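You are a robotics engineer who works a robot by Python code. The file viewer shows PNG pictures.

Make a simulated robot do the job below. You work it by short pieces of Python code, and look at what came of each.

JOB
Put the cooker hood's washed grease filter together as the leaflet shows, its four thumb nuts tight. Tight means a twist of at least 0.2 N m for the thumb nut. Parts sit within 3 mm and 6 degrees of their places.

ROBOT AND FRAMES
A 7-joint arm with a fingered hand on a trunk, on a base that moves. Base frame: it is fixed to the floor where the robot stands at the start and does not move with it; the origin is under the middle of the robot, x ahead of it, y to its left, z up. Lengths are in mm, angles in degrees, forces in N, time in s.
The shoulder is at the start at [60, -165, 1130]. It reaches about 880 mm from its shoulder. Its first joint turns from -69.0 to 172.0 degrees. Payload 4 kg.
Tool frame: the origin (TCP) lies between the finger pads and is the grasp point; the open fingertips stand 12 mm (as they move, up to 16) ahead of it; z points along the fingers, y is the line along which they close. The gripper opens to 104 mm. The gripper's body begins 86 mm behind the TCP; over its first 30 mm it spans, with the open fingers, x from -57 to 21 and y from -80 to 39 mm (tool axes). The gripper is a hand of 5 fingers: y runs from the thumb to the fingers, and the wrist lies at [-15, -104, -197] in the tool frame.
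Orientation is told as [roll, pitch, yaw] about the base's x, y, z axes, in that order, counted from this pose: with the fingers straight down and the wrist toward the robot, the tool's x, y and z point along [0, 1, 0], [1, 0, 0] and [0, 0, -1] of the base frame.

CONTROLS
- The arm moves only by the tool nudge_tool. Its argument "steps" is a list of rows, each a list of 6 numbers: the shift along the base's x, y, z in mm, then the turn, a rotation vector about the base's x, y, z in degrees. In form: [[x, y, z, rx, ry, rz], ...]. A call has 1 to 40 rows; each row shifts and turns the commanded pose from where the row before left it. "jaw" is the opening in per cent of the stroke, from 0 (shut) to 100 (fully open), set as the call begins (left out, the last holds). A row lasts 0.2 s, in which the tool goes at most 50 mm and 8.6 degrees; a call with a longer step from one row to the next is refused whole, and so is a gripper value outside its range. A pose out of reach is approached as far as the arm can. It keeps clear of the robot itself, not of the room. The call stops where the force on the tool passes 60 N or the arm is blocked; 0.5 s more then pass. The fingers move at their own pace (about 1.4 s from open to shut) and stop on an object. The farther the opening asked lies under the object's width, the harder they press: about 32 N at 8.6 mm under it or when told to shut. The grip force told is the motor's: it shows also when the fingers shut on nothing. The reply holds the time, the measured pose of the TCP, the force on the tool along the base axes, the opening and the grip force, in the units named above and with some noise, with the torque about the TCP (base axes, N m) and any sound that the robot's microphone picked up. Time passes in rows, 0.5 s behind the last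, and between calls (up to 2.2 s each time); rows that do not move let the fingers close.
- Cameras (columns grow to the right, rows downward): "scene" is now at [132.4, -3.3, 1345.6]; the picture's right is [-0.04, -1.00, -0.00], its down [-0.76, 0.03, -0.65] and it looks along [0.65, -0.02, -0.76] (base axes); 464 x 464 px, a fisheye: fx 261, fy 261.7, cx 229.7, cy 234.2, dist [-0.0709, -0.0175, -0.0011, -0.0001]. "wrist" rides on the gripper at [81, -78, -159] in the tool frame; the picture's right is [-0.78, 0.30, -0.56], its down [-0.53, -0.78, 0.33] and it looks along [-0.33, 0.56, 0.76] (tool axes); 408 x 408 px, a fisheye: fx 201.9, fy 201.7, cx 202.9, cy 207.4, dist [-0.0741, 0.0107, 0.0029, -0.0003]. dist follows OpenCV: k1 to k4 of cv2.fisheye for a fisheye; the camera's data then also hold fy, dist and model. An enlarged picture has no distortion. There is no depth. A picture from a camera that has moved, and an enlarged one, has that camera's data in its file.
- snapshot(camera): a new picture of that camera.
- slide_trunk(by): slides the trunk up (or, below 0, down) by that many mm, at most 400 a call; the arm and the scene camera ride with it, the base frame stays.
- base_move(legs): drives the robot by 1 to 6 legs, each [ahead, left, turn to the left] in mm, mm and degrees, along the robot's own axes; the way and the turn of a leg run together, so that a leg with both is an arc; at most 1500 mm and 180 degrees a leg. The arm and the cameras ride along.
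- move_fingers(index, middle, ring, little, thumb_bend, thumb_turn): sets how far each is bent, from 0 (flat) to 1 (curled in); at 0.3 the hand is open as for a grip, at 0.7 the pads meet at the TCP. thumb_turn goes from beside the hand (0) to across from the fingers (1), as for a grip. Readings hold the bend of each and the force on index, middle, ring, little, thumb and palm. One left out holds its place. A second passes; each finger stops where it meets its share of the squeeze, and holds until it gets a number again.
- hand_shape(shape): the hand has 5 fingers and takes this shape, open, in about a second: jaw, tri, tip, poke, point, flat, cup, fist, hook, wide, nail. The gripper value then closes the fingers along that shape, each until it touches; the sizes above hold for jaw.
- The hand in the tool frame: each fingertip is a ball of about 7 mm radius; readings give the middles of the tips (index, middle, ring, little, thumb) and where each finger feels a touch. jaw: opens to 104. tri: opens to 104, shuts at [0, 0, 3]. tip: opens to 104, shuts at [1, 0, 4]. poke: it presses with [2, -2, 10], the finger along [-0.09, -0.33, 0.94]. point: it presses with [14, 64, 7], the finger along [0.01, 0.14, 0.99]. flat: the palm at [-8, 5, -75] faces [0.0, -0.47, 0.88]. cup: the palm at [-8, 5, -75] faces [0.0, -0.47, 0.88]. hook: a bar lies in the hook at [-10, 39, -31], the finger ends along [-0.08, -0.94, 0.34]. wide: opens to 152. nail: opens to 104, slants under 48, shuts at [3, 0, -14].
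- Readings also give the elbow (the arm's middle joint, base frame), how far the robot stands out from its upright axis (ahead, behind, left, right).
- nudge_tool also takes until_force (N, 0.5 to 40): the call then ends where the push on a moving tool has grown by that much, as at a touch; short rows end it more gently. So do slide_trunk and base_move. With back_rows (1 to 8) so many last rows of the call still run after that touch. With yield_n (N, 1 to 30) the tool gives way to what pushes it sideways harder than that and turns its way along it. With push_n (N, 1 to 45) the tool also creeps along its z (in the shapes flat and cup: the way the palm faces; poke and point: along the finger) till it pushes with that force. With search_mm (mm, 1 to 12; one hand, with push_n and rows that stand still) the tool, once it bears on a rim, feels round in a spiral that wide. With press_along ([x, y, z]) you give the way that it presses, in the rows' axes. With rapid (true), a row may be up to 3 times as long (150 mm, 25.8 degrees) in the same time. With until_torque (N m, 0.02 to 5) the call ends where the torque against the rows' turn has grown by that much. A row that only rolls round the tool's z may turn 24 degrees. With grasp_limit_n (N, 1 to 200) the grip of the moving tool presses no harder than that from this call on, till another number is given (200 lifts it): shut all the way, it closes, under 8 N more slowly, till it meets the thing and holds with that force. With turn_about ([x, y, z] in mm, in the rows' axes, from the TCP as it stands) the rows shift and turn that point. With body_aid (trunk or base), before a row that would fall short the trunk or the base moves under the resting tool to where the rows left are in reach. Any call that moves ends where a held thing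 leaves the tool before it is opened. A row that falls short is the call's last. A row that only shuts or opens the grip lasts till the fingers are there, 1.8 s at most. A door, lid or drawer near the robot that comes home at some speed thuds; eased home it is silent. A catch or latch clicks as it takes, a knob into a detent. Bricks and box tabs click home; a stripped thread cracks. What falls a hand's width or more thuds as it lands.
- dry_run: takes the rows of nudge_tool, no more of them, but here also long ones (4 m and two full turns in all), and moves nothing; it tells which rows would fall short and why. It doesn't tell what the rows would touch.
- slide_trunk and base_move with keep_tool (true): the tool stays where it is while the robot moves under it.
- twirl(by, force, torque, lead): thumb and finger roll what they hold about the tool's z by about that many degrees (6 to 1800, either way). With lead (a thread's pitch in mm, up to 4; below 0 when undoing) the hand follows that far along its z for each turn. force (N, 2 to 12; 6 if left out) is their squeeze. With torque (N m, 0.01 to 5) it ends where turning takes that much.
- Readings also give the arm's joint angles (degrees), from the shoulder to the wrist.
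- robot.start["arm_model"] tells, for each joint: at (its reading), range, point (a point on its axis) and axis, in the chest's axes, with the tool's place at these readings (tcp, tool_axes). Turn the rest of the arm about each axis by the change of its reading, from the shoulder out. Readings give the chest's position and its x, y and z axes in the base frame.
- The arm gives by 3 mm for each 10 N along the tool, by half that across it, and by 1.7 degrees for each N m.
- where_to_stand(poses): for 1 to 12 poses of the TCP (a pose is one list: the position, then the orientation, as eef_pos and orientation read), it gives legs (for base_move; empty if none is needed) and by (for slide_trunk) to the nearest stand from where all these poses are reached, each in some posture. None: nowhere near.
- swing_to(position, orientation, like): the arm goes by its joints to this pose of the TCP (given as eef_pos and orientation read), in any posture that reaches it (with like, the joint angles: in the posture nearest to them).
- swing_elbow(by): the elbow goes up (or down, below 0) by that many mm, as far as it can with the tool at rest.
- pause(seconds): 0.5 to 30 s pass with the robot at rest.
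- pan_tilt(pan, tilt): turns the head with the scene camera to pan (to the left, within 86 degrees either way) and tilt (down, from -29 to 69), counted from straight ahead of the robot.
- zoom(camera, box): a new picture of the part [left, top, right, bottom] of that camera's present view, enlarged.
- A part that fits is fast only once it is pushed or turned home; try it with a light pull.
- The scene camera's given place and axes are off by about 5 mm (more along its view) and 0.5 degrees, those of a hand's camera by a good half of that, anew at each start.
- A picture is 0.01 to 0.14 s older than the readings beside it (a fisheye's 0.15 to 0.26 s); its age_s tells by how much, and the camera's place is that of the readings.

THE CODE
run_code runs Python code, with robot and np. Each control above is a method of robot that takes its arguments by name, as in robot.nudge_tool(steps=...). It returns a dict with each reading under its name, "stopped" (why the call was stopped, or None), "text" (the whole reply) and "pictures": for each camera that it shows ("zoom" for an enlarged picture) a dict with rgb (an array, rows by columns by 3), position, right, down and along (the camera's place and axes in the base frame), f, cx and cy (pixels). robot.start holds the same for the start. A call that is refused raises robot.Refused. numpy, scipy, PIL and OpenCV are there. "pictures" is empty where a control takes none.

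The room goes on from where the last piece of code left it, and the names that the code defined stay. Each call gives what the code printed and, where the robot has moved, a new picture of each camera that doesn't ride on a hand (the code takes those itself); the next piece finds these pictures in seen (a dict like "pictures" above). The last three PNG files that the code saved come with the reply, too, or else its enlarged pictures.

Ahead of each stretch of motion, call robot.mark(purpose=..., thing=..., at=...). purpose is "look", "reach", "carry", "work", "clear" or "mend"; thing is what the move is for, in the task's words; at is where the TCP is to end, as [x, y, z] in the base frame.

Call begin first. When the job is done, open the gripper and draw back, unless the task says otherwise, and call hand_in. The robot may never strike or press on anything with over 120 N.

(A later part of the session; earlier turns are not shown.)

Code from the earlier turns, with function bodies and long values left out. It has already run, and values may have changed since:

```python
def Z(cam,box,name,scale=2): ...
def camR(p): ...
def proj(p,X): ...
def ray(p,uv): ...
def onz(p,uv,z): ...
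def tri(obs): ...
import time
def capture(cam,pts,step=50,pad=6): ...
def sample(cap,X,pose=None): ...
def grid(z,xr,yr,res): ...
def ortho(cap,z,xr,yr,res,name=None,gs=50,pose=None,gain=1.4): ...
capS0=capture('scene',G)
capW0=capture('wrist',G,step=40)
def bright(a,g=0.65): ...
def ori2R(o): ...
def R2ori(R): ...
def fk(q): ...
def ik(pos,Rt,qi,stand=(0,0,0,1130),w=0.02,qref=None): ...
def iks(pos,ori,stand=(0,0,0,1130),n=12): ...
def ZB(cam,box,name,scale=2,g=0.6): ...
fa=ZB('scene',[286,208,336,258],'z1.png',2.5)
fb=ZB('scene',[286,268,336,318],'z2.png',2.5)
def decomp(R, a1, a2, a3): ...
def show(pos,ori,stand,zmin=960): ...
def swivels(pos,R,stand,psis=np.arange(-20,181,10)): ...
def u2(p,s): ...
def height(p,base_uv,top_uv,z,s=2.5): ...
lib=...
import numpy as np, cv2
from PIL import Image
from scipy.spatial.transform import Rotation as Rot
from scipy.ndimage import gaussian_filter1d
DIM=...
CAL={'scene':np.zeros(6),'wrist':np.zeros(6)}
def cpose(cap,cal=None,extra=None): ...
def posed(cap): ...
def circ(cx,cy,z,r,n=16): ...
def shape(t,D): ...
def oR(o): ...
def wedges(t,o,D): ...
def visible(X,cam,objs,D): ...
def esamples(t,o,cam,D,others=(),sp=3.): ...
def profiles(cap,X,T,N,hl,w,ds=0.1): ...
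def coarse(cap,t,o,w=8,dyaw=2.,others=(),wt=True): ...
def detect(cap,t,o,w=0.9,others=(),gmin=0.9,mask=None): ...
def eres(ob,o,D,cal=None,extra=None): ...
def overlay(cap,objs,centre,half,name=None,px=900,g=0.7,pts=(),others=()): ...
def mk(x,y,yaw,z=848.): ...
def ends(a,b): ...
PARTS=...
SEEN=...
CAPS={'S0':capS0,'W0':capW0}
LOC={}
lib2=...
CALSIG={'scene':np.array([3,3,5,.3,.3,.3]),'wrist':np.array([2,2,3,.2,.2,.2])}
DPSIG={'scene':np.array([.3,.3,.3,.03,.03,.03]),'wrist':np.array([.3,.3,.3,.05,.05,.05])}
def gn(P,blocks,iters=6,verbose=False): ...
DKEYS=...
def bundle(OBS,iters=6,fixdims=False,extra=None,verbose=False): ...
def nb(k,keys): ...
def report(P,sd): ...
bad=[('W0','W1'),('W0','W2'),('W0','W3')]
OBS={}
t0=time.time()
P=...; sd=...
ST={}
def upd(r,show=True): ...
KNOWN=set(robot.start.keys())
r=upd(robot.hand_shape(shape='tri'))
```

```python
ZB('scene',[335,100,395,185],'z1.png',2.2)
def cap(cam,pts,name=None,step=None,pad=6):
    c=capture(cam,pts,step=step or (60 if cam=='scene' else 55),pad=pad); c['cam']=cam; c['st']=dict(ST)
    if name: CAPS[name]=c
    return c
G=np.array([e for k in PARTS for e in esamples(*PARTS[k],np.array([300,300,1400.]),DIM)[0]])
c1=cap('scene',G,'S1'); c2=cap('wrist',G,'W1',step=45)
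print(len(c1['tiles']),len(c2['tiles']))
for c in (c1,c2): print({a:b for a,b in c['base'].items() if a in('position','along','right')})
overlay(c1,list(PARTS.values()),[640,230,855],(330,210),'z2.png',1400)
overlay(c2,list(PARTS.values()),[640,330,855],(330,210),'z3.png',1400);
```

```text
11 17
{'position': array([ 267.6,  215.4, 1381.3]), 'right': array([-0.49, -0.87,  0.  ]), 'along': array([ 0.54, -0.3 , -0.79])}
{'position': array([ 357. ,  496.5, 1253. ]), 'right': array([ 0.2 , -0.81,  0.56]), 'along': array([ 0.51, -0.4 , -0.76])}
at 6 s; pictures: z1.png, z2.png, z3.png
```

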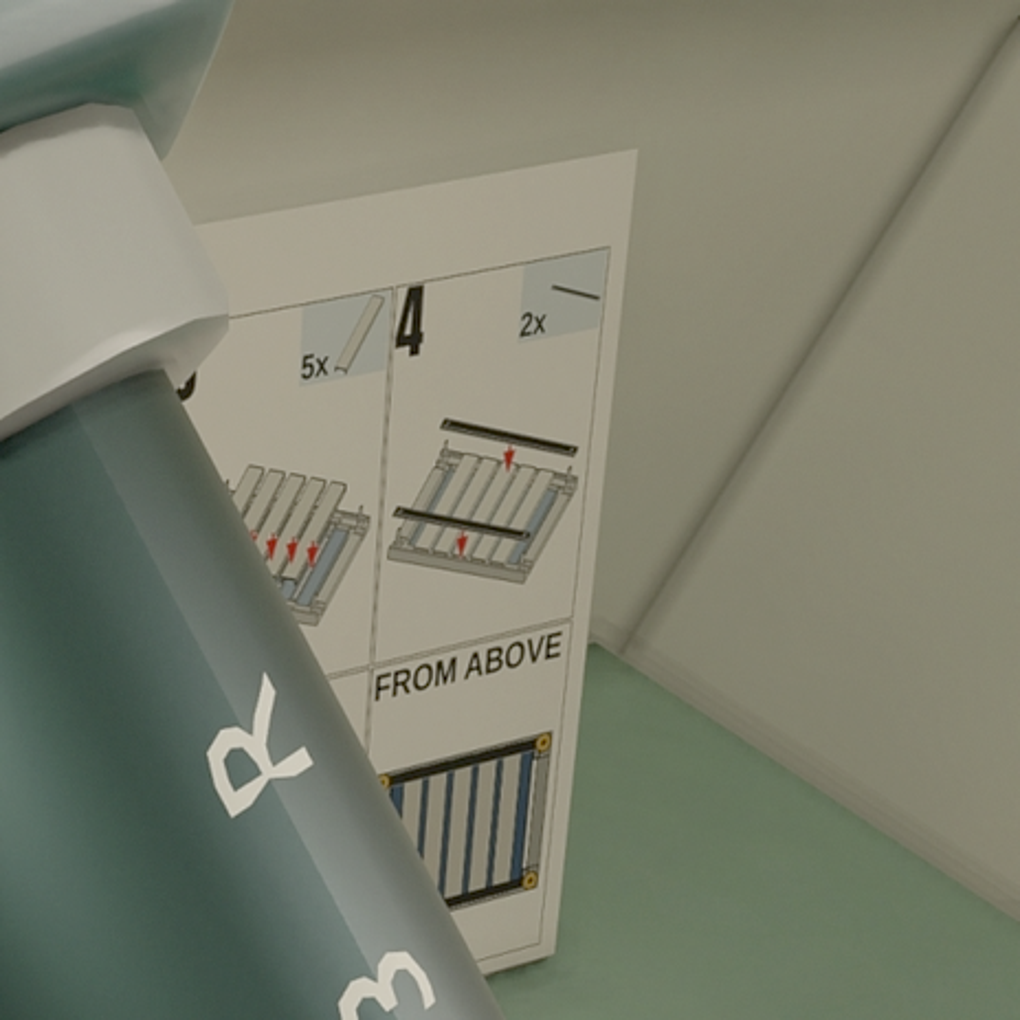

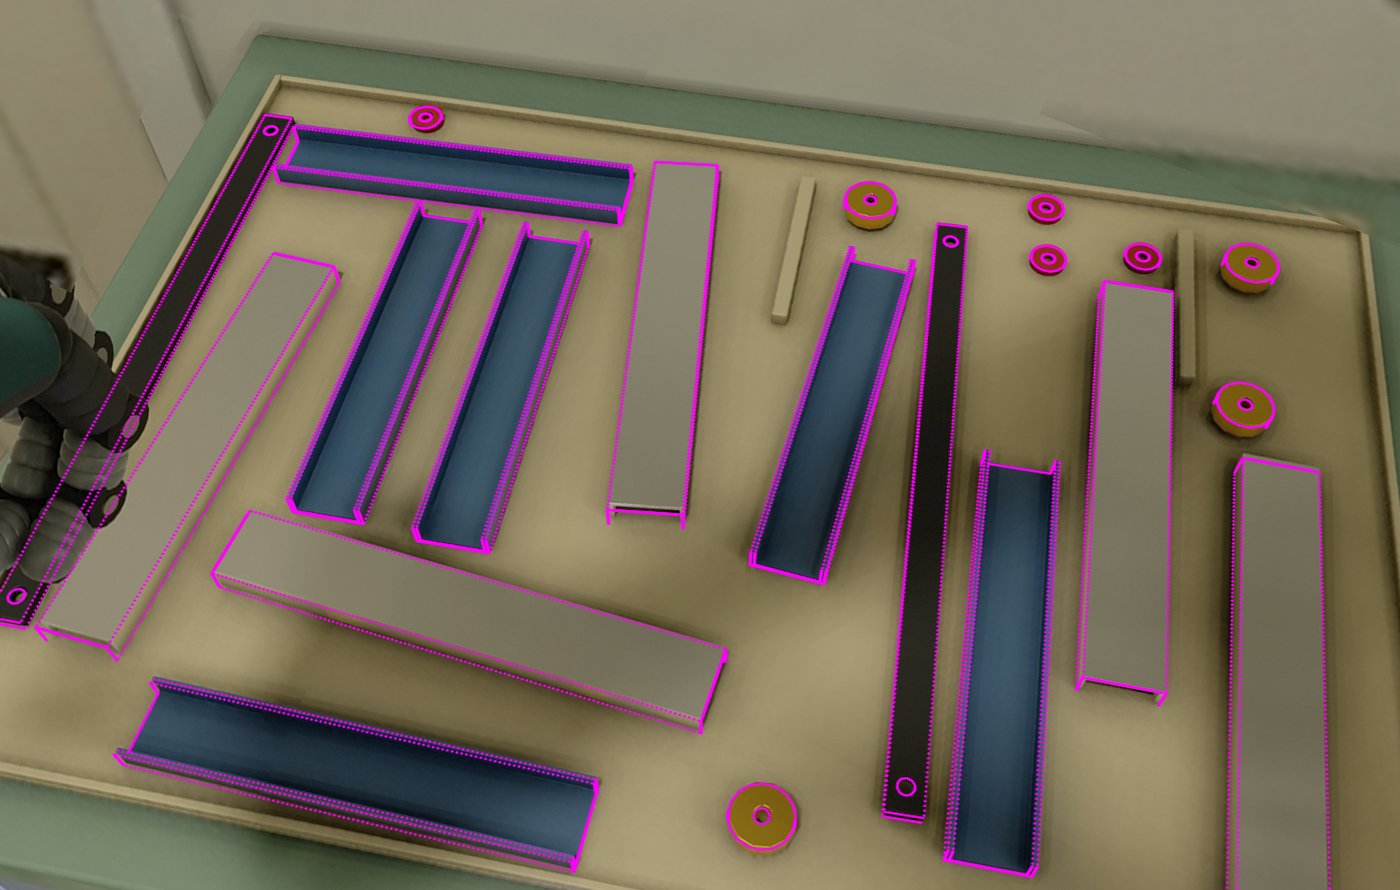

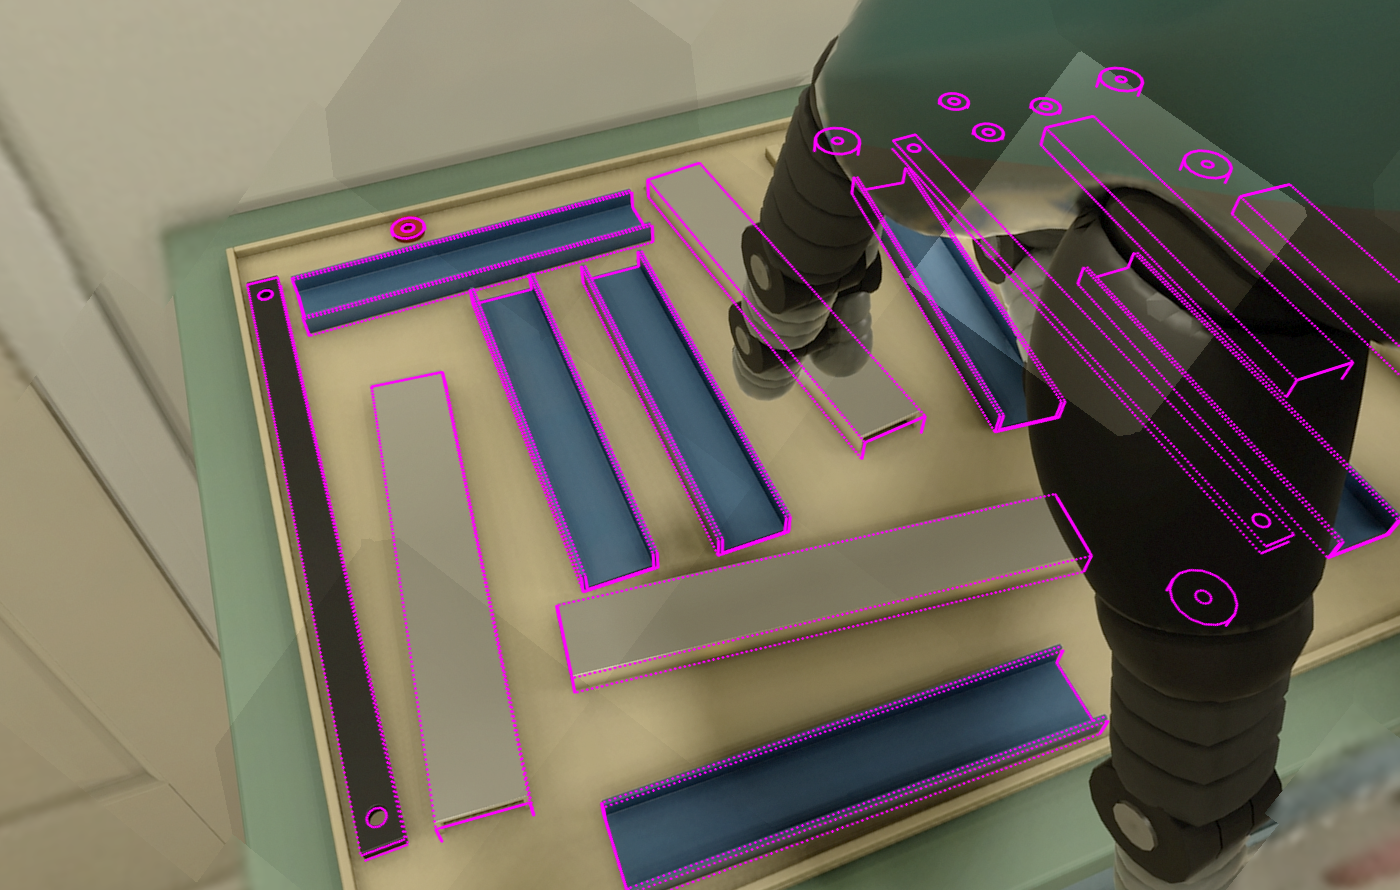

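```python
SEEN['S1']=list(PARTS); SEEN['W1']=['B3','B4','B5','B6','G4','G5','R2','W4']
for k in ['G2','G5','G1','G3','G4']:
    o,sc=coarse(CAPS['S1'],*PARTS[k],w=3,dyaw=0.6); print(k,o-PARTS[k][1],sc); PARTS[k]=('grey',o)
DIM['fg']=1.2
def redetect(keys=None,w=0.9):
    for c in (keys or SEEN):
        for k in SEEN[c]: OBS[c,k]=detect(CAPS[c],*PARTS[k],w=w,others=nb(k,SEEN[c]))
for w in (1.5,1.0,0.8):
    redetect(w=w); P,sd=bundle(OBS,5)
report(P,sd)
for c in CAPS: print(c,CAPS[c]['dp'])
for k in PARTS: print(k,PARTS[k][1][[0,1,5]],[(c,np.median(abs(eres(OBS[c,k],PARTS[k][1],DIM))).round(2)) for c in SEEN if k in SEEN[c]].__repr__().replace('np.float64',''))
def tool(r=None):
    r=r or ST; return np.array(r['eef_pos'],float),ori2R(r['orientation'])
def tips(r=None):
    r=r or ST; p,R=tool(r); return np.array(r['fingertips'])@R.T+p
T=tips()
a=cap('scene',T[[0,1,4]],step=50,pad=14); b=cap('wrist',T[[0,1,4]],step=50,pad=20)
overlay(a,[],T[[0,1,4]].mean(0),(90,90),'z1.png',900,pts=[(t,7) for t in T])
overlay(b,[],T[[0,1,4]].mean(0),(90,60),'z2.png',1100,pts=[(t,7) for t in T]);
```

```text
G2 [ 3.  -0.2  0.   0.   0.  -0.2] 0.7341688
G5 [ 2.2 -0.6  0.   0.   0.   0. ] 0.36123398
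G1 [-1.   0.2  0.   0.   0.   0. ] 0.716659
G3 [ 2.6 -0.6  0.   0.   0.   0. ] 0.72165745
G4 [ 1.  -0.6  0.   0.   0.   0. ] 0.5489089
{'Lb': 189.02, 'Wb': 33.65, 'Hb': 11.4, 'tb': 1.9, 'fb': 0.7, 'Lg': 221.01, 'Wg': 33.71, 'Hg': 11.49, 'tg': 2.0, 'fg': 0.59, 'Lr': 320.94, 'Wr': 15.64, 'Hr': 5.29, 'Dr': 297.73, 'rh': 3.56, 'rn': 12.9, 'Hn': 12.39, 'rnh': 3.08, 'rw': 8.86, 'Hw': 4.55, 'rwh': 3.27, 'ztray': 855.98}
sd ztray 1.92
scene [-0.53 -4.36  3.91 -0.3  -0.23  0.07] [1.08 1.34 2.03 0.03 0.06 0.07]
wrist [ 0.72  2.31  1.85 -0.17  0.08  0.06] [1.44 1.22 1.95 0.06 0.05 0.07]
S0 [-0.04 -0.14  0.03  0.   -0.02 -0.  ]
W0 [-0.   -0.02 -0.1   0.05  0.01 -0.01]
S1 [ 0.03  0.1  -0.02 -0.01  0.02  0.  ]
W1 [ 0.02  0.07  0.12 -0.06 -0.01  0.01]
B1 [537.52  94.72  -8.7 ] [('S0', (0.07)), ('W0', (0.1)), ('S1', (0.06))]
B2 [662.08 163.65 -14.43] [('S0', (0.07)), ('W0', (0.07)), ('S1', (0.07))]
B3 [671.76 322.3   -8.36] [('W0', (0.11)), ('S1', (0.09)), ('W1', (0.09))]
B4 [684.56 380.57  -8.73] [('W0', (0.08)), ('S1', (0.07)), ('W1', (0.12))]
B5 [470.3  358.02  79.25] [('W0', (0.04)), ('S1', (0.06)), ('W1', (0.09))]
B6 [806.86 368.31  82.68] [('W0', (0.12)), ('S1', (0.08)), ('W1', (0.07))]
G1 [625.77  31.45  -9.5 ] [('S0', (0.07)), ('S1', (0.09))]
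G2 [524.14 -15.39 -11.23] [('S0', (0.06)), ('S1', (0.05))]
G3 [705.17 246.89  -1.94] [('W0', (0.13)), ('S1', (0.15))]
G4 [540.78 323.93  74.59] [('W0', (0.15)), ('S1', (0.09)), ('W1', (0.07))]
G5 [630.04 460.02 -13.65] [('W0', (0.19)), ('S1', (0.22)), ('W1', (0.17))]
R1 [621.29 121.58  -6.98] [('S0', (0.11)), ('W0', (0.05)), ('S1', (0.11))]
R2 [690.11 497.11  -8.62] [('W0', (0.06)), ('S1', (0.07)), ('W1', (0.06))]
N1 [456.74 196.75  -0.97] [('S0', (0.18)), ('W0', (0.19)), ('S1', (0.18))]
N2 [663.78 -26.44  -4.34] [('S0', (0.19)), ('S1', (0.16))]
N3 [754.06 -46.47  -5.96] [('S0', (0.16)), ('W0', (0.16)), ('S1', (0.11))]
N4 [790.21 145.24  -1.11] [('S0', (0.15)), ('W0', (0.19)), ('S1', (0.14))]
W1 [796.54  51.18 -20.84] [('S0', (0.07)), ('W0', (0.09)), ('S1', (0.05))]
W2 [760.1   53.88 -11.34] [('S0', (0.06)), ('W0', (0.07)), ('S1', (0.05))]
W3 [763.5    5.07  -1.96] [('S0', (0.06)), ('W0', (0.08)), ('S1', (0.06))]
W4 [852.47 390.97  15.23] [('W0', (0.12)), ('S1', (0.08)), ('W1', (0.07))]
at 6 s; pictures: z1.png, z2.png
```

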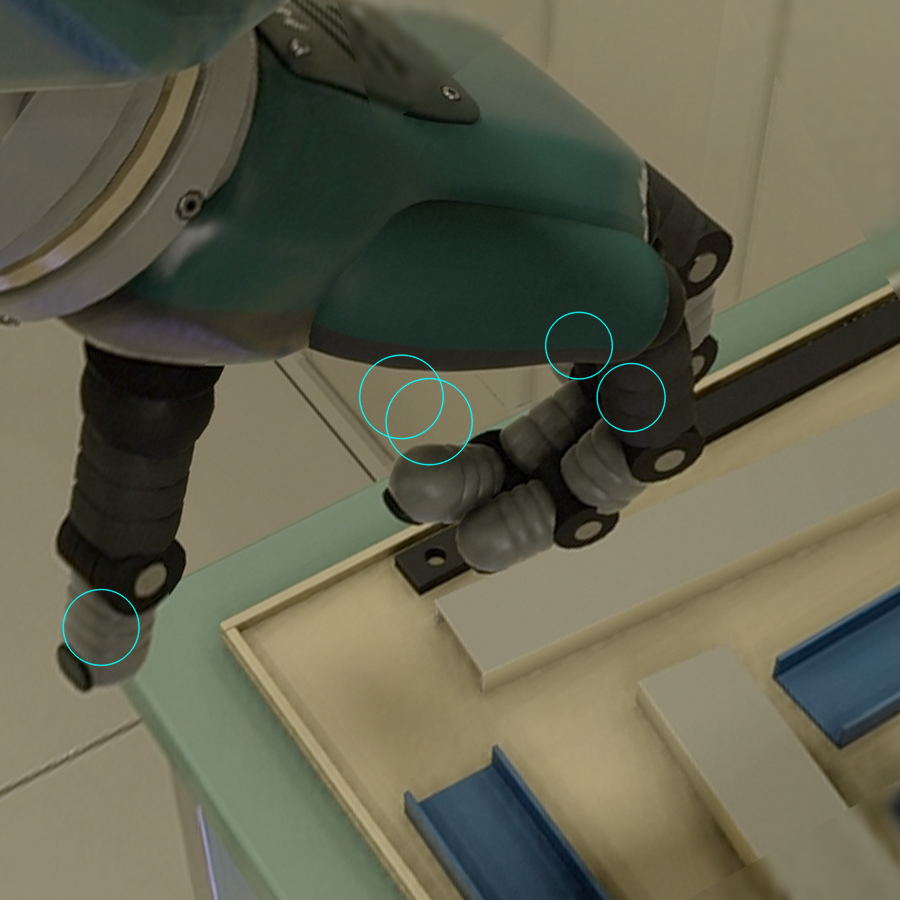

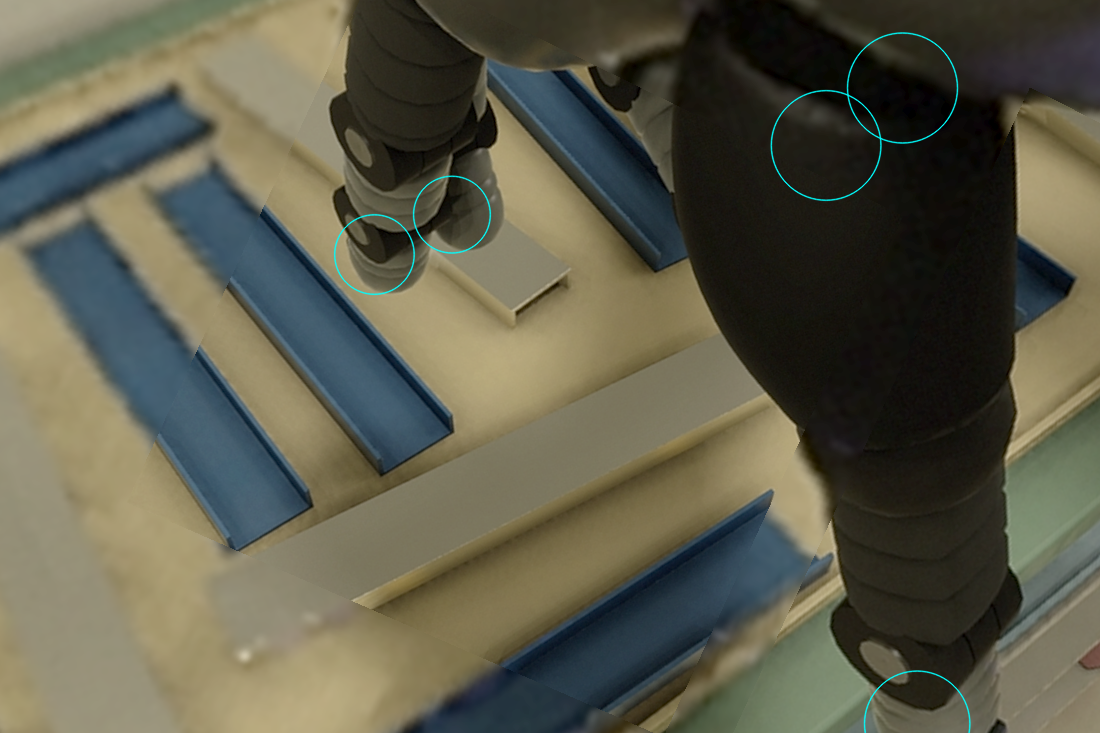

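```python
_,b1=overlay(a,[],T[4],(30,30),'z1.png',700,pts=[(t,7) for t in T[[4]]])
_,b2=overlay(b,[],T[4],(30,30),'z2.png',700,pts=[(t,7) for t in T[[4]]])
_,b3=overlay(b,[],T[0],(30,30),'z3.png',700,pts=[(t,7) for t in T[[0,1]]])
p,R=tool(); print(R.T@(b['base']['position']-p), R.T@(cpose(b)[0]-p))
```

```text
[  81.03  -79.36 -159.76] [  78.62  -79.91 -157.99]
at 6 s; pictures: z1.png, z2.png, z3.png
```

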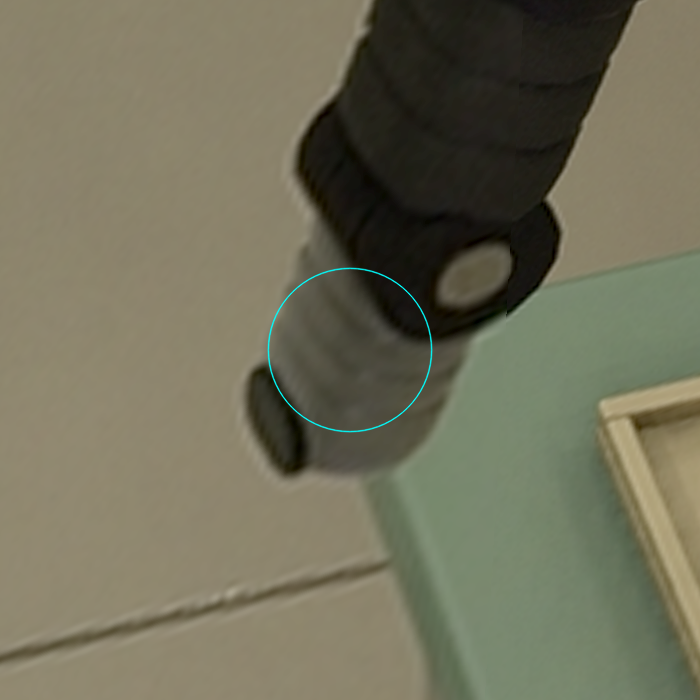

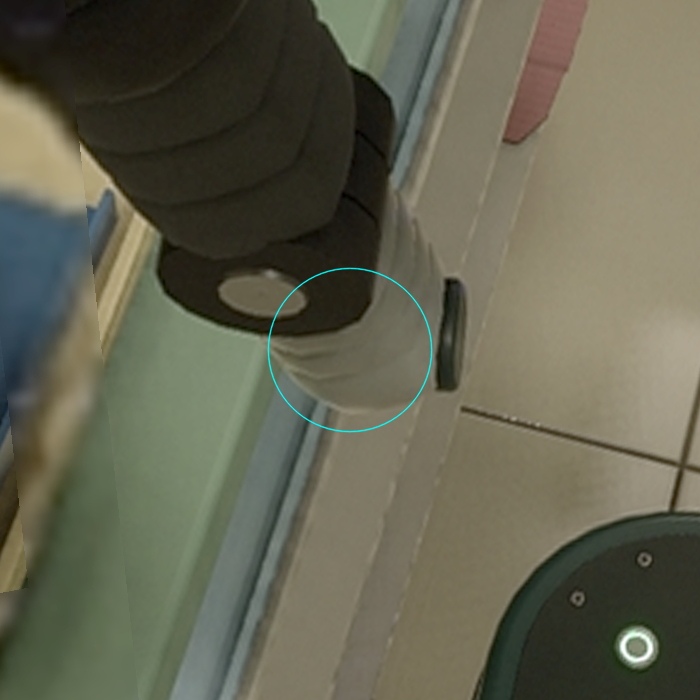

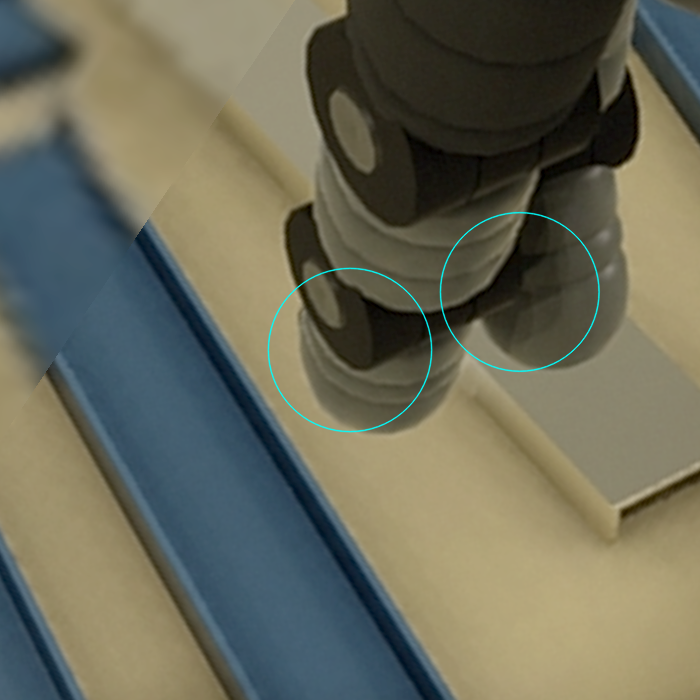

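```python
CAPS['S1t']=a; CAPS['W1t']=b
BALLS=[]
def addball(cname,cp,back,uv,X,sig=0.7):
    o,d=back(uv); BALLS.append((cname,cpose(cp)[1]@d,np.array(X),sig))
addball('S1',a,b1,(355,387),T[4],1.0); addball('W1',b,b2,(362,322),T[4],1.0); addball('W1',b,b3,(384,352),T[0],.6); addball('W1',b,b3,(550,290),T[1],.6)
def extra(P,dk):
    bl=[]
    for c,d,X,sig in BALLS:
        cam=CAPS[c]['cam']
        if 'c'+c not in P: continue
        def f(P,c=c,d=d,X=X,sig=sig,cam=cam):
            o,R=cpose(CAPS[c],{cam:P[cam]},P['c'+c]); return np.cross(X-o,d@R)/sig
        bl.append(([cam,'c'+c],f,None))
    return bl
P,sd=bundle(OBS,5,extra=extra); report(P,sd)
ps=posed(capS0); FA=dict(fa,**ps); FB=dict(fb,**ps)
zt=DIM['ztray']-2
Rf=Rot.from_euler('z',-7.3,degrees=True).as_matrix()
B,h=height(FB,(225,737),(258,657),zt); print('corner',B,h); O=B.copy()
def L(p,uv,z): return ((onz(p,u2(uv,2.5),zt+z)-O)@Rf).round(1)
print('ledge2 h',height(FB,(225,737),(252,683),zt)[1])
for z in (0,):
  for nm,p,uv in [('far outer bottom',FA,(156,430)),('near bottom right',FB,(1160,818))]: print(nm,L(p,uv,z))
for nm,p,uv,zs in [('rim top near outer l',FB,(258,657),[21]),('rim top near inner l',FB,(252,630),[21]),('rim far outer',FA,(181,342),[21]),('rim far inner',FA,(182,358),[21]),
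 ('ledge2 near inner',FB,(232,529),[14,15,16]),('ledge2 far inner',FA,(182,462),[14,15,16]),('rail near l',FB,(224,420),[10,12,14]),('rail near r',FB,(428,430),[12]),('rail far l',FA,(188,536),[10,12,14]),('rail far r',FA,(360,546),[12]),
 ('ledge1 near inner',FB,(206,474),[2,3,4]),('ledge1 near inner2',FB,(620,506),[2,3,4]),('ledge1 far inner',FA,(500,611),[2,3,4]),('ledge1 far corner',FA,(500,537),[2,3,4]),
 ('tooth2 far bl',FA,(632,621),[3]),('tooth2 far br',FA,(707,625),[3]),('tooth3 bl',FA,(947,638),[3]),('tooth3 br',FA,(1025,643),[3]),
 ('tooth2 top fl',FA,(657,570),[10,11,12]),('tooth2 top fr',FA,(703,572),[11]),('tooth2 near top l',FB,(785,485),[10,11,12]),('tooth2 near top r',FB,(858,490),[11]),
 ('blk1 far bl',FA,(578,483),[15]),('blk1 far br',FA,(775,493),[15]),('blk1 far top fl',FA,(602,436),[21,22,23]),('blk1 far top fr',FA,(773,445),[22]),('blk1 far top rr',FA,(765,400),[22]),
 ('blk1 near top l',FB,(776,634),[21,22,23]),('blk1 near top r',FB,(998,650),[22]),('blk1 near top fr',FB,(985,575),[22]),
 ('post near',FB,(385,548),[24,26,28]),('post far',FA,(296,386),[24,26,28]),('stud near',FB,(430,452),[46,48,50,52]),('stud far',FA,(324,274),[46,48,50,52])]:
    print(nm,[list(L(p,uv,z)) for z in zs].__repr__().replace('np.float64','').replace('(','').replace(')',''))
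```

```text
{'Lb': 189.44, 'Wb': 33.73, 'Hb': 11.42, 'tb': 1.9, 'fb': 0.71, 'Lg': 221.5, 'Wg': 33.78, 'Hg': 11.52, 'tg': 2.0, 'fg': 0.64, 'Lr': 321.68, 'Wr': 15.68, 'Hr': 5.31, 'Dr': 298.41, 'rh': 3.57, 'rn': 12.93, 'Hn': 12.42, 'rnh': 3.09, 'rw': 8.85, 'Hw': 4.56, 'rwh': 3.26, 'ztray': 856.24}
sd ztray 0.73
scene [-2.95 -4.72  2.47 -0.3  -0.17  0.15] [0.57 0.52 1.04 0.03 0.05 0.06]
wrist [-0.86 -0.02  0.35 -0.22  0.11  0.14] [0.46 0.46 0.96 0.05 0.05 0.06]
corner [ 359.56 -141.52  854.24] 21.22056325399592
ledge2 h 14.978667100480038
far outer bottom [230.4   0.1   0. ]
near bottom right [  -0.5 -109.7   -0. ]
rim top near outer l [[0.2, 0.2, 21.0]]
rim top near inner l [[3.6, 0.6, 21.0]]
rim far outer [[229.1, 0.0, 21.0]]
rim far inner [[225.7, 0.1, 21.0]]
ledge2 near inner [[20.3, 0.3, 14.0], [19.7, 0.5, 15.0], [19.2, 0.7, 16.0]]
ledge2 far inner [[210.9, -0.2, 14.0], [209.9, 0.1, 15.0], [209.0, 0.3, 16.0]]
rail near l [[37.3, -0.8, 10.0], [36.2, -0.4, 12.0], [35.1, 0.1, 14.0]]
rail near r [[37.0, -25.3, 12.0]]
rail far l [[199.7, -1.1, 10.0], [197.9, -0.6, 12.0], [196.1, -0.1, 14.0]]
rail far r [[198.1, -25.7, 12.0]]
ledge1 near inner [[34.1, 0.1, 2.0], [33.5, 0.4, 3.0], [33.0, 0.6, 4.0]]
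ledge1 near inner2 [[34.1, -50.8, 2.0], [33.6, -50.5, 3.0], [33.0, -50.2, 4.0]]
ledge1 far inner [[195.9, -48.1, 2.0], [195.0, -47.8, 3.0], [194.2, -47.5, 4.0]]
ledge1 far corner [[210.8, -49.8, 2.0], [209.9, -49.4, 3.0], [209.0, -49.1, 4.0]]
tooth2 far bl [[194.8, -67.0, 3.0]]
tooth2 far br [[194.9, -78.0, 3.0]]
tooth3 bl [[195.4, -112.8, 3.0]]
tooth3 br [[195.4, -124.1, 3.0]]
tooth2 top fl [[198.9, -69.4, 10.0], [198.0, -69.0, 11.0], [197.1, -68.7, 12.0]]
tooth2 top fr [[198.2, -75.7, 11.0]]
tooth2 near top l [[34.4, -68.7, 10.0], [33.8, -68.3, 11.0], [33.2, -68.0, 12.0]]
tooth2 near top r [[33.9, -77.1, 11.0]]
blk1 far bl [[210.7, -58.2, 15.0]]
blk1 far br [[211.2, -87.0, 15.0]]
blk1 far top fl [[214.9, -60.7, 21.0], [214.0, -60.4, 22.0], [213.0, -60.0, 23.0]]
blk1 far top fr [[214.3, -85.2, 22.0]]
blk1 far top rr [[223.5, -85.4, 22.0]]
blk1 near top l [[8.5, -60.5, 21.0], [7.9, -60.1, 22.0], [7.4, -59.7, 23.0]]
blk1 near top r [[8.2, -85.5, 22.0]]
blk1 near top fr [[17.7, -85.8, 22.0]]
post near [[14.0, -15.2, 24.0], [12.9, -14.6, 26.0], [11.8, -14.1, 28.0]]
post far [[218.4, -15.7, 24.0], [216.5, -15.1, 26.0], [214.5, -14.6, 28.0]]
stud near [[14.8, -15.6, 46.0], [13.6, -15.0, 48.0], [12.5, -14.4, 50.0], [11.4, -13.8, 52.0]]
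stud far [[219.9, -15.5, 46.0], [217.9, -15.0, 48.0], [215.8, -14.4, 50.0], [213.8, -13.8, 52.0]]
at 6 s; pictures: none, as the robot has not moved
```

```python
lib3=r'''
DIM.update(ztab=854.2,FL=229.5,FW=329.,Fi=190.8,Fj=161.5,Fr=3.4,h1=3.,h2=15.,h3=21.2,hs=13.,ws=25.2,ht=11.,wt=11.,hb=22.,wb=28.8,pit=46.,Sx=203.,hp=26.5,rp=7.5,rs=2.9,hst=50.,ch=1.8)
DKEYS['frame']=['FL','FW','Fi','Fj','Fr','h1','h2','h3','hs','ws','ht','wt','hb','wb','pit','Sx','Dr','hp','rp','rs']
def frame_shape(D):
    E=[];B=[]
    def e(a,b,r=0.): E.append((a,b,r))
    L,W,I,J=D['FL']/2,D['FW']/2,D['Fi']/2,D['Fj']/2; h1,h2,h3=D['h1'],D['h2'],D['h3']; Ri=L-D['Fr']; c=D['ch']
    def box(x0,x1,y0,y1,z0,z1): B.append(((min(x0,x1),min(y0,y1),z0),(max(x0,x1),max(y0,y1),z1)))
    for s in(1,-1):
        box(s*I,s*L,-W,W,0,h2); box(s*Ri,s*L,-W,W,0,h3); box(s*J,s*I,-W,W,0,h1)
        for x,z in((L,0),(L,h3),(Ri,h3),(I,h2),(J,h1)): e((s*x,-W,z),(s*x,W,z))
        for q in(1,-1):
            e((s*L,q*W,0),(s*L,q*W,h3)); e((s*I,q*W,h2),(s*Ri,q*W,h2))
            E+=circ(s*D['Sx']/2,q*D['Dr']/2,D['hp'],D['rp'],10)
            for sg in(1,-1): e((s*D['Sx']/2,q*D['Dr']/2,D['hp']+4),(s*D['Sx']/2,q*D['Dr']/2,D['hst']-3),sg*D['rs'])
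        for k in range(7):
            y=(k-3)*D['pit']; w=D['wt']/2; box(s*(J+.5),s*I,y-w,y+w,0,D['ht']-c)
            for q in(1,-1): e((s*(J+.3),y+q*w,h1),(s*(J+.3),y+q*w,D['ht']-c)); e((s*(J+2),y+q*w,D['ht']-c),(s*I,y+q*w,D['ht']-c))
        for k in range(5):
            y=(k-2)*D['pit']; w=D['wb']/2; box(s*(I+1),s*(Ri-1),y-w,y+w,0,D['hb']-c)
            for q in(1,-1): e((s*(I+2),y+q*w,D['hb']-c),(s*(Ri-2),y+q*w,D['hb']-c))
        box(-J,J,s*(W-D['ws']),s*W,0,D['hs'])
        for y in(W,W-D['ws']): e((-J,s*y,D['hs']),(J,s*y,D['hs']))
        e((-J,s*W,0),(J,s*W,0))
        for q in(1,-1): e((q*J,s*(W-D['ws']),D['hs']),(q*J,s*W,D['hs']))
    return E,B
from scipy.spatial.transform import Slerp
def Ry(yaw): return ori2R([0,0,yaw])
def plan(wps,start=None,v=42.,w=7.5,rad=50.,ease=True,tail=1):
    """wps: [(pos,R or None)], corners rounded; the turn is spread between the given orientations"""
    p0,R0=start or tool(); Pn=[p0]+[np.array(a[0],float) for a in wps]; Rs=[R0]+[a[1] for a in wps]
    if Rs[-1] is None: Rs[-1]=[r for r in Rs if r is not None][-1]
    pts=[Pn[0]]; mark=[0]
    for i in range(1,len(Pn)):
        if i<len(Pn)-1:
            a,b,c=Pn[i-1:i+2]; la,lb=np.linalg.norm(a-b),np.linalg.norm(c-b); r=wps[i-1][2] if len(wps[i-1])>2 else rad
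            A=b+(a-b)*min(r/la,.5 if i>1 else .8); C=b+(c-b)*min(r/lb,.5 if i<len(Pn)-2 else .8)
            pts+=list(np.linspace(pts[-1],A,20)[1:]); t=np.linspace(0,1,21)[1:,None]; mark.append(len(pts)+9); pts+=list((1-t)**2*A+2*t*(1-t)*b+t*t*C)
        else: pts+=list(np.linspace(pts[-1],Pn[i],20)[1:]); mark.append(len(pts)-1)
    pts=np.array(pts); s=np.r_[0,np.cumsum(np.linalg.norm(np.diff(pts,axis=0),axis=1)+1e-6)]
    ks=[i for i in range(len(Rs)) if Rs[i] is not None]
    sl=Slerp(s[[mark[i] for i in ks]],Rot.from_matrix([Rs[i] for i in ks])); RR=sl(s)
    da=np.degrees((RR[1:]*RR[:-1].inv()).magnitude()); tt=np.r_[0,np.cumsum(np.maximum(np.diff(s)/v,da/w))]; T=tt[-1]
    if ease and T>1.2:
        n=int(np.ceil(T+1.5)); wg=np.ones(n); wg[0]=.5; wg[-1]=.3; wg[-2]=.7
    else: n=max(1,int(np.ceil(T))); wg=np.ones(n)
    u=np.clip(np.interp(np.r_[0,np.cumsum(wg)]/wg.sum()*T,tt,s),0,s[-1]); X=np.stack([np.interp(u,s,pts[:,k]) for k in range(3)],1); Q=sl(u)
    rows=np.c_[np.diff(X,axis=0),np.degrees((Q[1:]*Q[:-1].inv()).as_rotvec())]
    return np.round(rows,3).tolist()+[[0.]*6]*tail
def go(wps,v=42.,w=7.5,rad=50.,tail=1,ease=True,**kw):
    r=robot.nudge_tool(steps=plan(wps,v=v,w=w,rad=rad,tail=tail,ease=ease),**kw); return upd(r)
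def fr(x,y,z):
    o=PARTS['F'][1]; return oR(o)@np.array([x,y,z],float)+o[:3]
def at(k,x,y,z):
    o=PARTS[k][1]; return oR(o)@np.array([x,y,z],float)+o[:3]
'''
exec(lib3)
c=O+Rf@np.array([114.75,-164.5,0]); PARTS['F']=('frame',np.array([c[0],c[1],854.2,0,0,-7.3]))
fS0={'base':capS0['base'],'tiles':capS0['tiles']+[fa,fb],'cam':'scene','dp':capS0['dp']}
CAPS['S0']=capS0=fS0
overlay(capS0,[PARTS['F']],fr(0,70,15),(120,105),'z1.png',1200)
g=at('B3',0,-15.9,13); Rg=Ry(PARTS['B3'][1][5]+90)
rows=plan([(g+[0,0,70],Rg)]); print(len(rows)); print(robot.dry_run(steps=rows)['text'])
s1=fr(0,115-15.9,60)
rows2=plan([(g+[0,0,70],Rg),(s1,Ry(82.7))]); print(len(rows2)); print(robot.dry_run(steps=rows2)['text'])
```

```text
15
every row is in reach
fingertips at the last pose, as now bent (base frame): [[670.0, 368.0, 936.0], [687.0, 366.0, 935.0], [694.0, 298.0, 989.0], [704.0, 295.0, 994.0], [661.0, 251.0, 937.0]]
28
every row is in reach
fingertips at the last pose, as now bent (base frame): [[463.0, -162.0, 912.0], [480.0, -164.0, 911.0], [488.0, -231.0, 964.0], [498.0, -235.0, 969.0], [456.0, -280.0, 912.0]]
at 6 s; pictures: scene, z1.png
```

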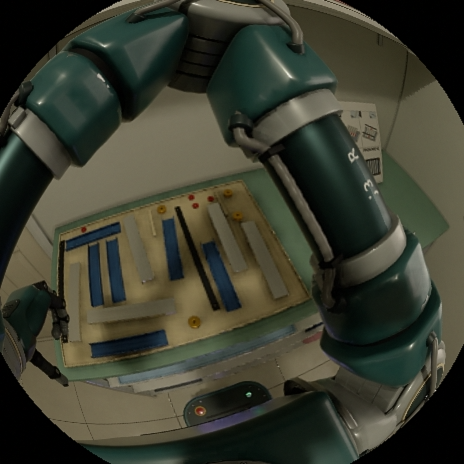

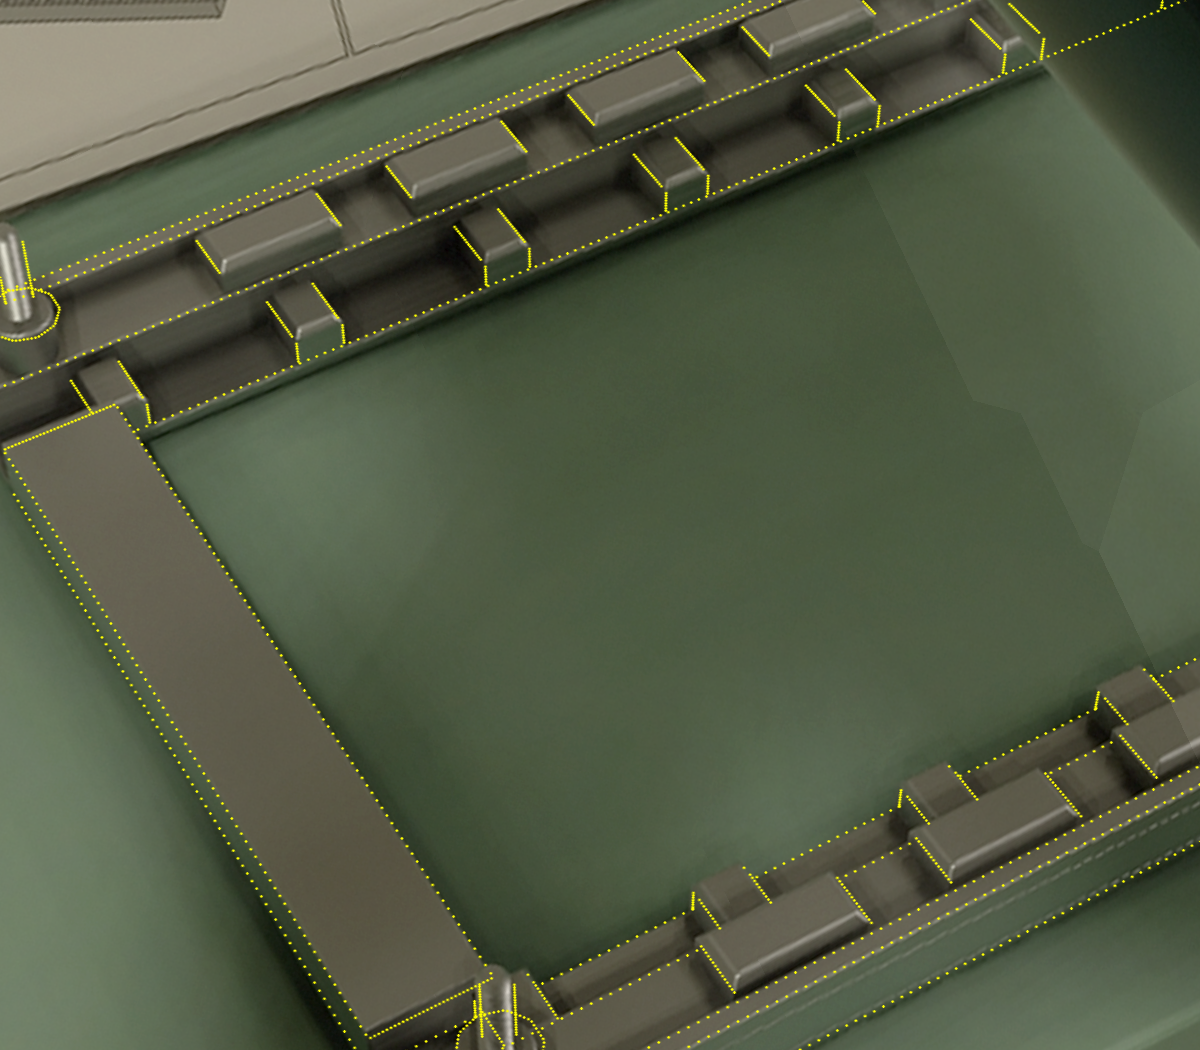

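```python
robot.mark(purpose='reach',thing='blue baffle',at=g.round(1).tolist())
r=go([(g+[0,0,45],Rg)],jaw=13)
print(r['fingertips'],r['elbow'],r['chest position'])
def ppts(keys): return np.concatenate([esamples(*PARTS[k],np.array([300,300,1400.]),DIM)[0] for k in keys])
T=tips()
c2=cap('wrist',np.r_[ppts(['B3','B4','B6','R2','G5','G4']),T[[0,1,4]]],'W2',step=70)
c1=cap('scene',np.r_[ppts(['B3','B4','B5','G4']),T[[0,1,4]]],'S2')
print(len(c1['tiles']),len(c2['tiles']))
overlay(c2,list(PARTS.values()),at('B3',0,20,10),(130,100),'z1.png',1200,pts=[(t,7) for t in T[[0,1,4]]])
_,b1=overlay(c1,[],T[[0,1,4]].mean(0),(40,40),'z2.png',800,pts=[(t,7) for t in T[[0,1,4]]])
_,b2=overlay(c2,[],T[[0,1,4]].mean(0),(40,40),'z3.png',800,pts=[(t,7) for t in T[[0,1,4]]])
```

```text
t 9.5 stop: None | pos [670.0, 309.8, 913.9] [0.3, -0.3, 81.4] F [-0.4, 0.2, 0.2] T [0.05, -0.01, 0.01] gap 13.0 0.1 ff [0.0, 0.0, 0.0, 0.0, 0.0, 0.0] q [ 90.  22. -99.  90. 107. -47. -29.]
    {"joints allow a turn about the tool's z of": [190.0, -140.0]}
[[9.7, 13.9, 4.3], [-9.7, 14.3, 3.5], [-24.3, -7.4, -55.2], [-35.3, -8.1, -61.9], [0.5, -14.3, 2.6]] [495.7, -60.7, 1163.8] [151.2, 256.9, 1170.9]
4 11
at 10 s; pictures: scene, z1.png, z2.png, z3.png
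```

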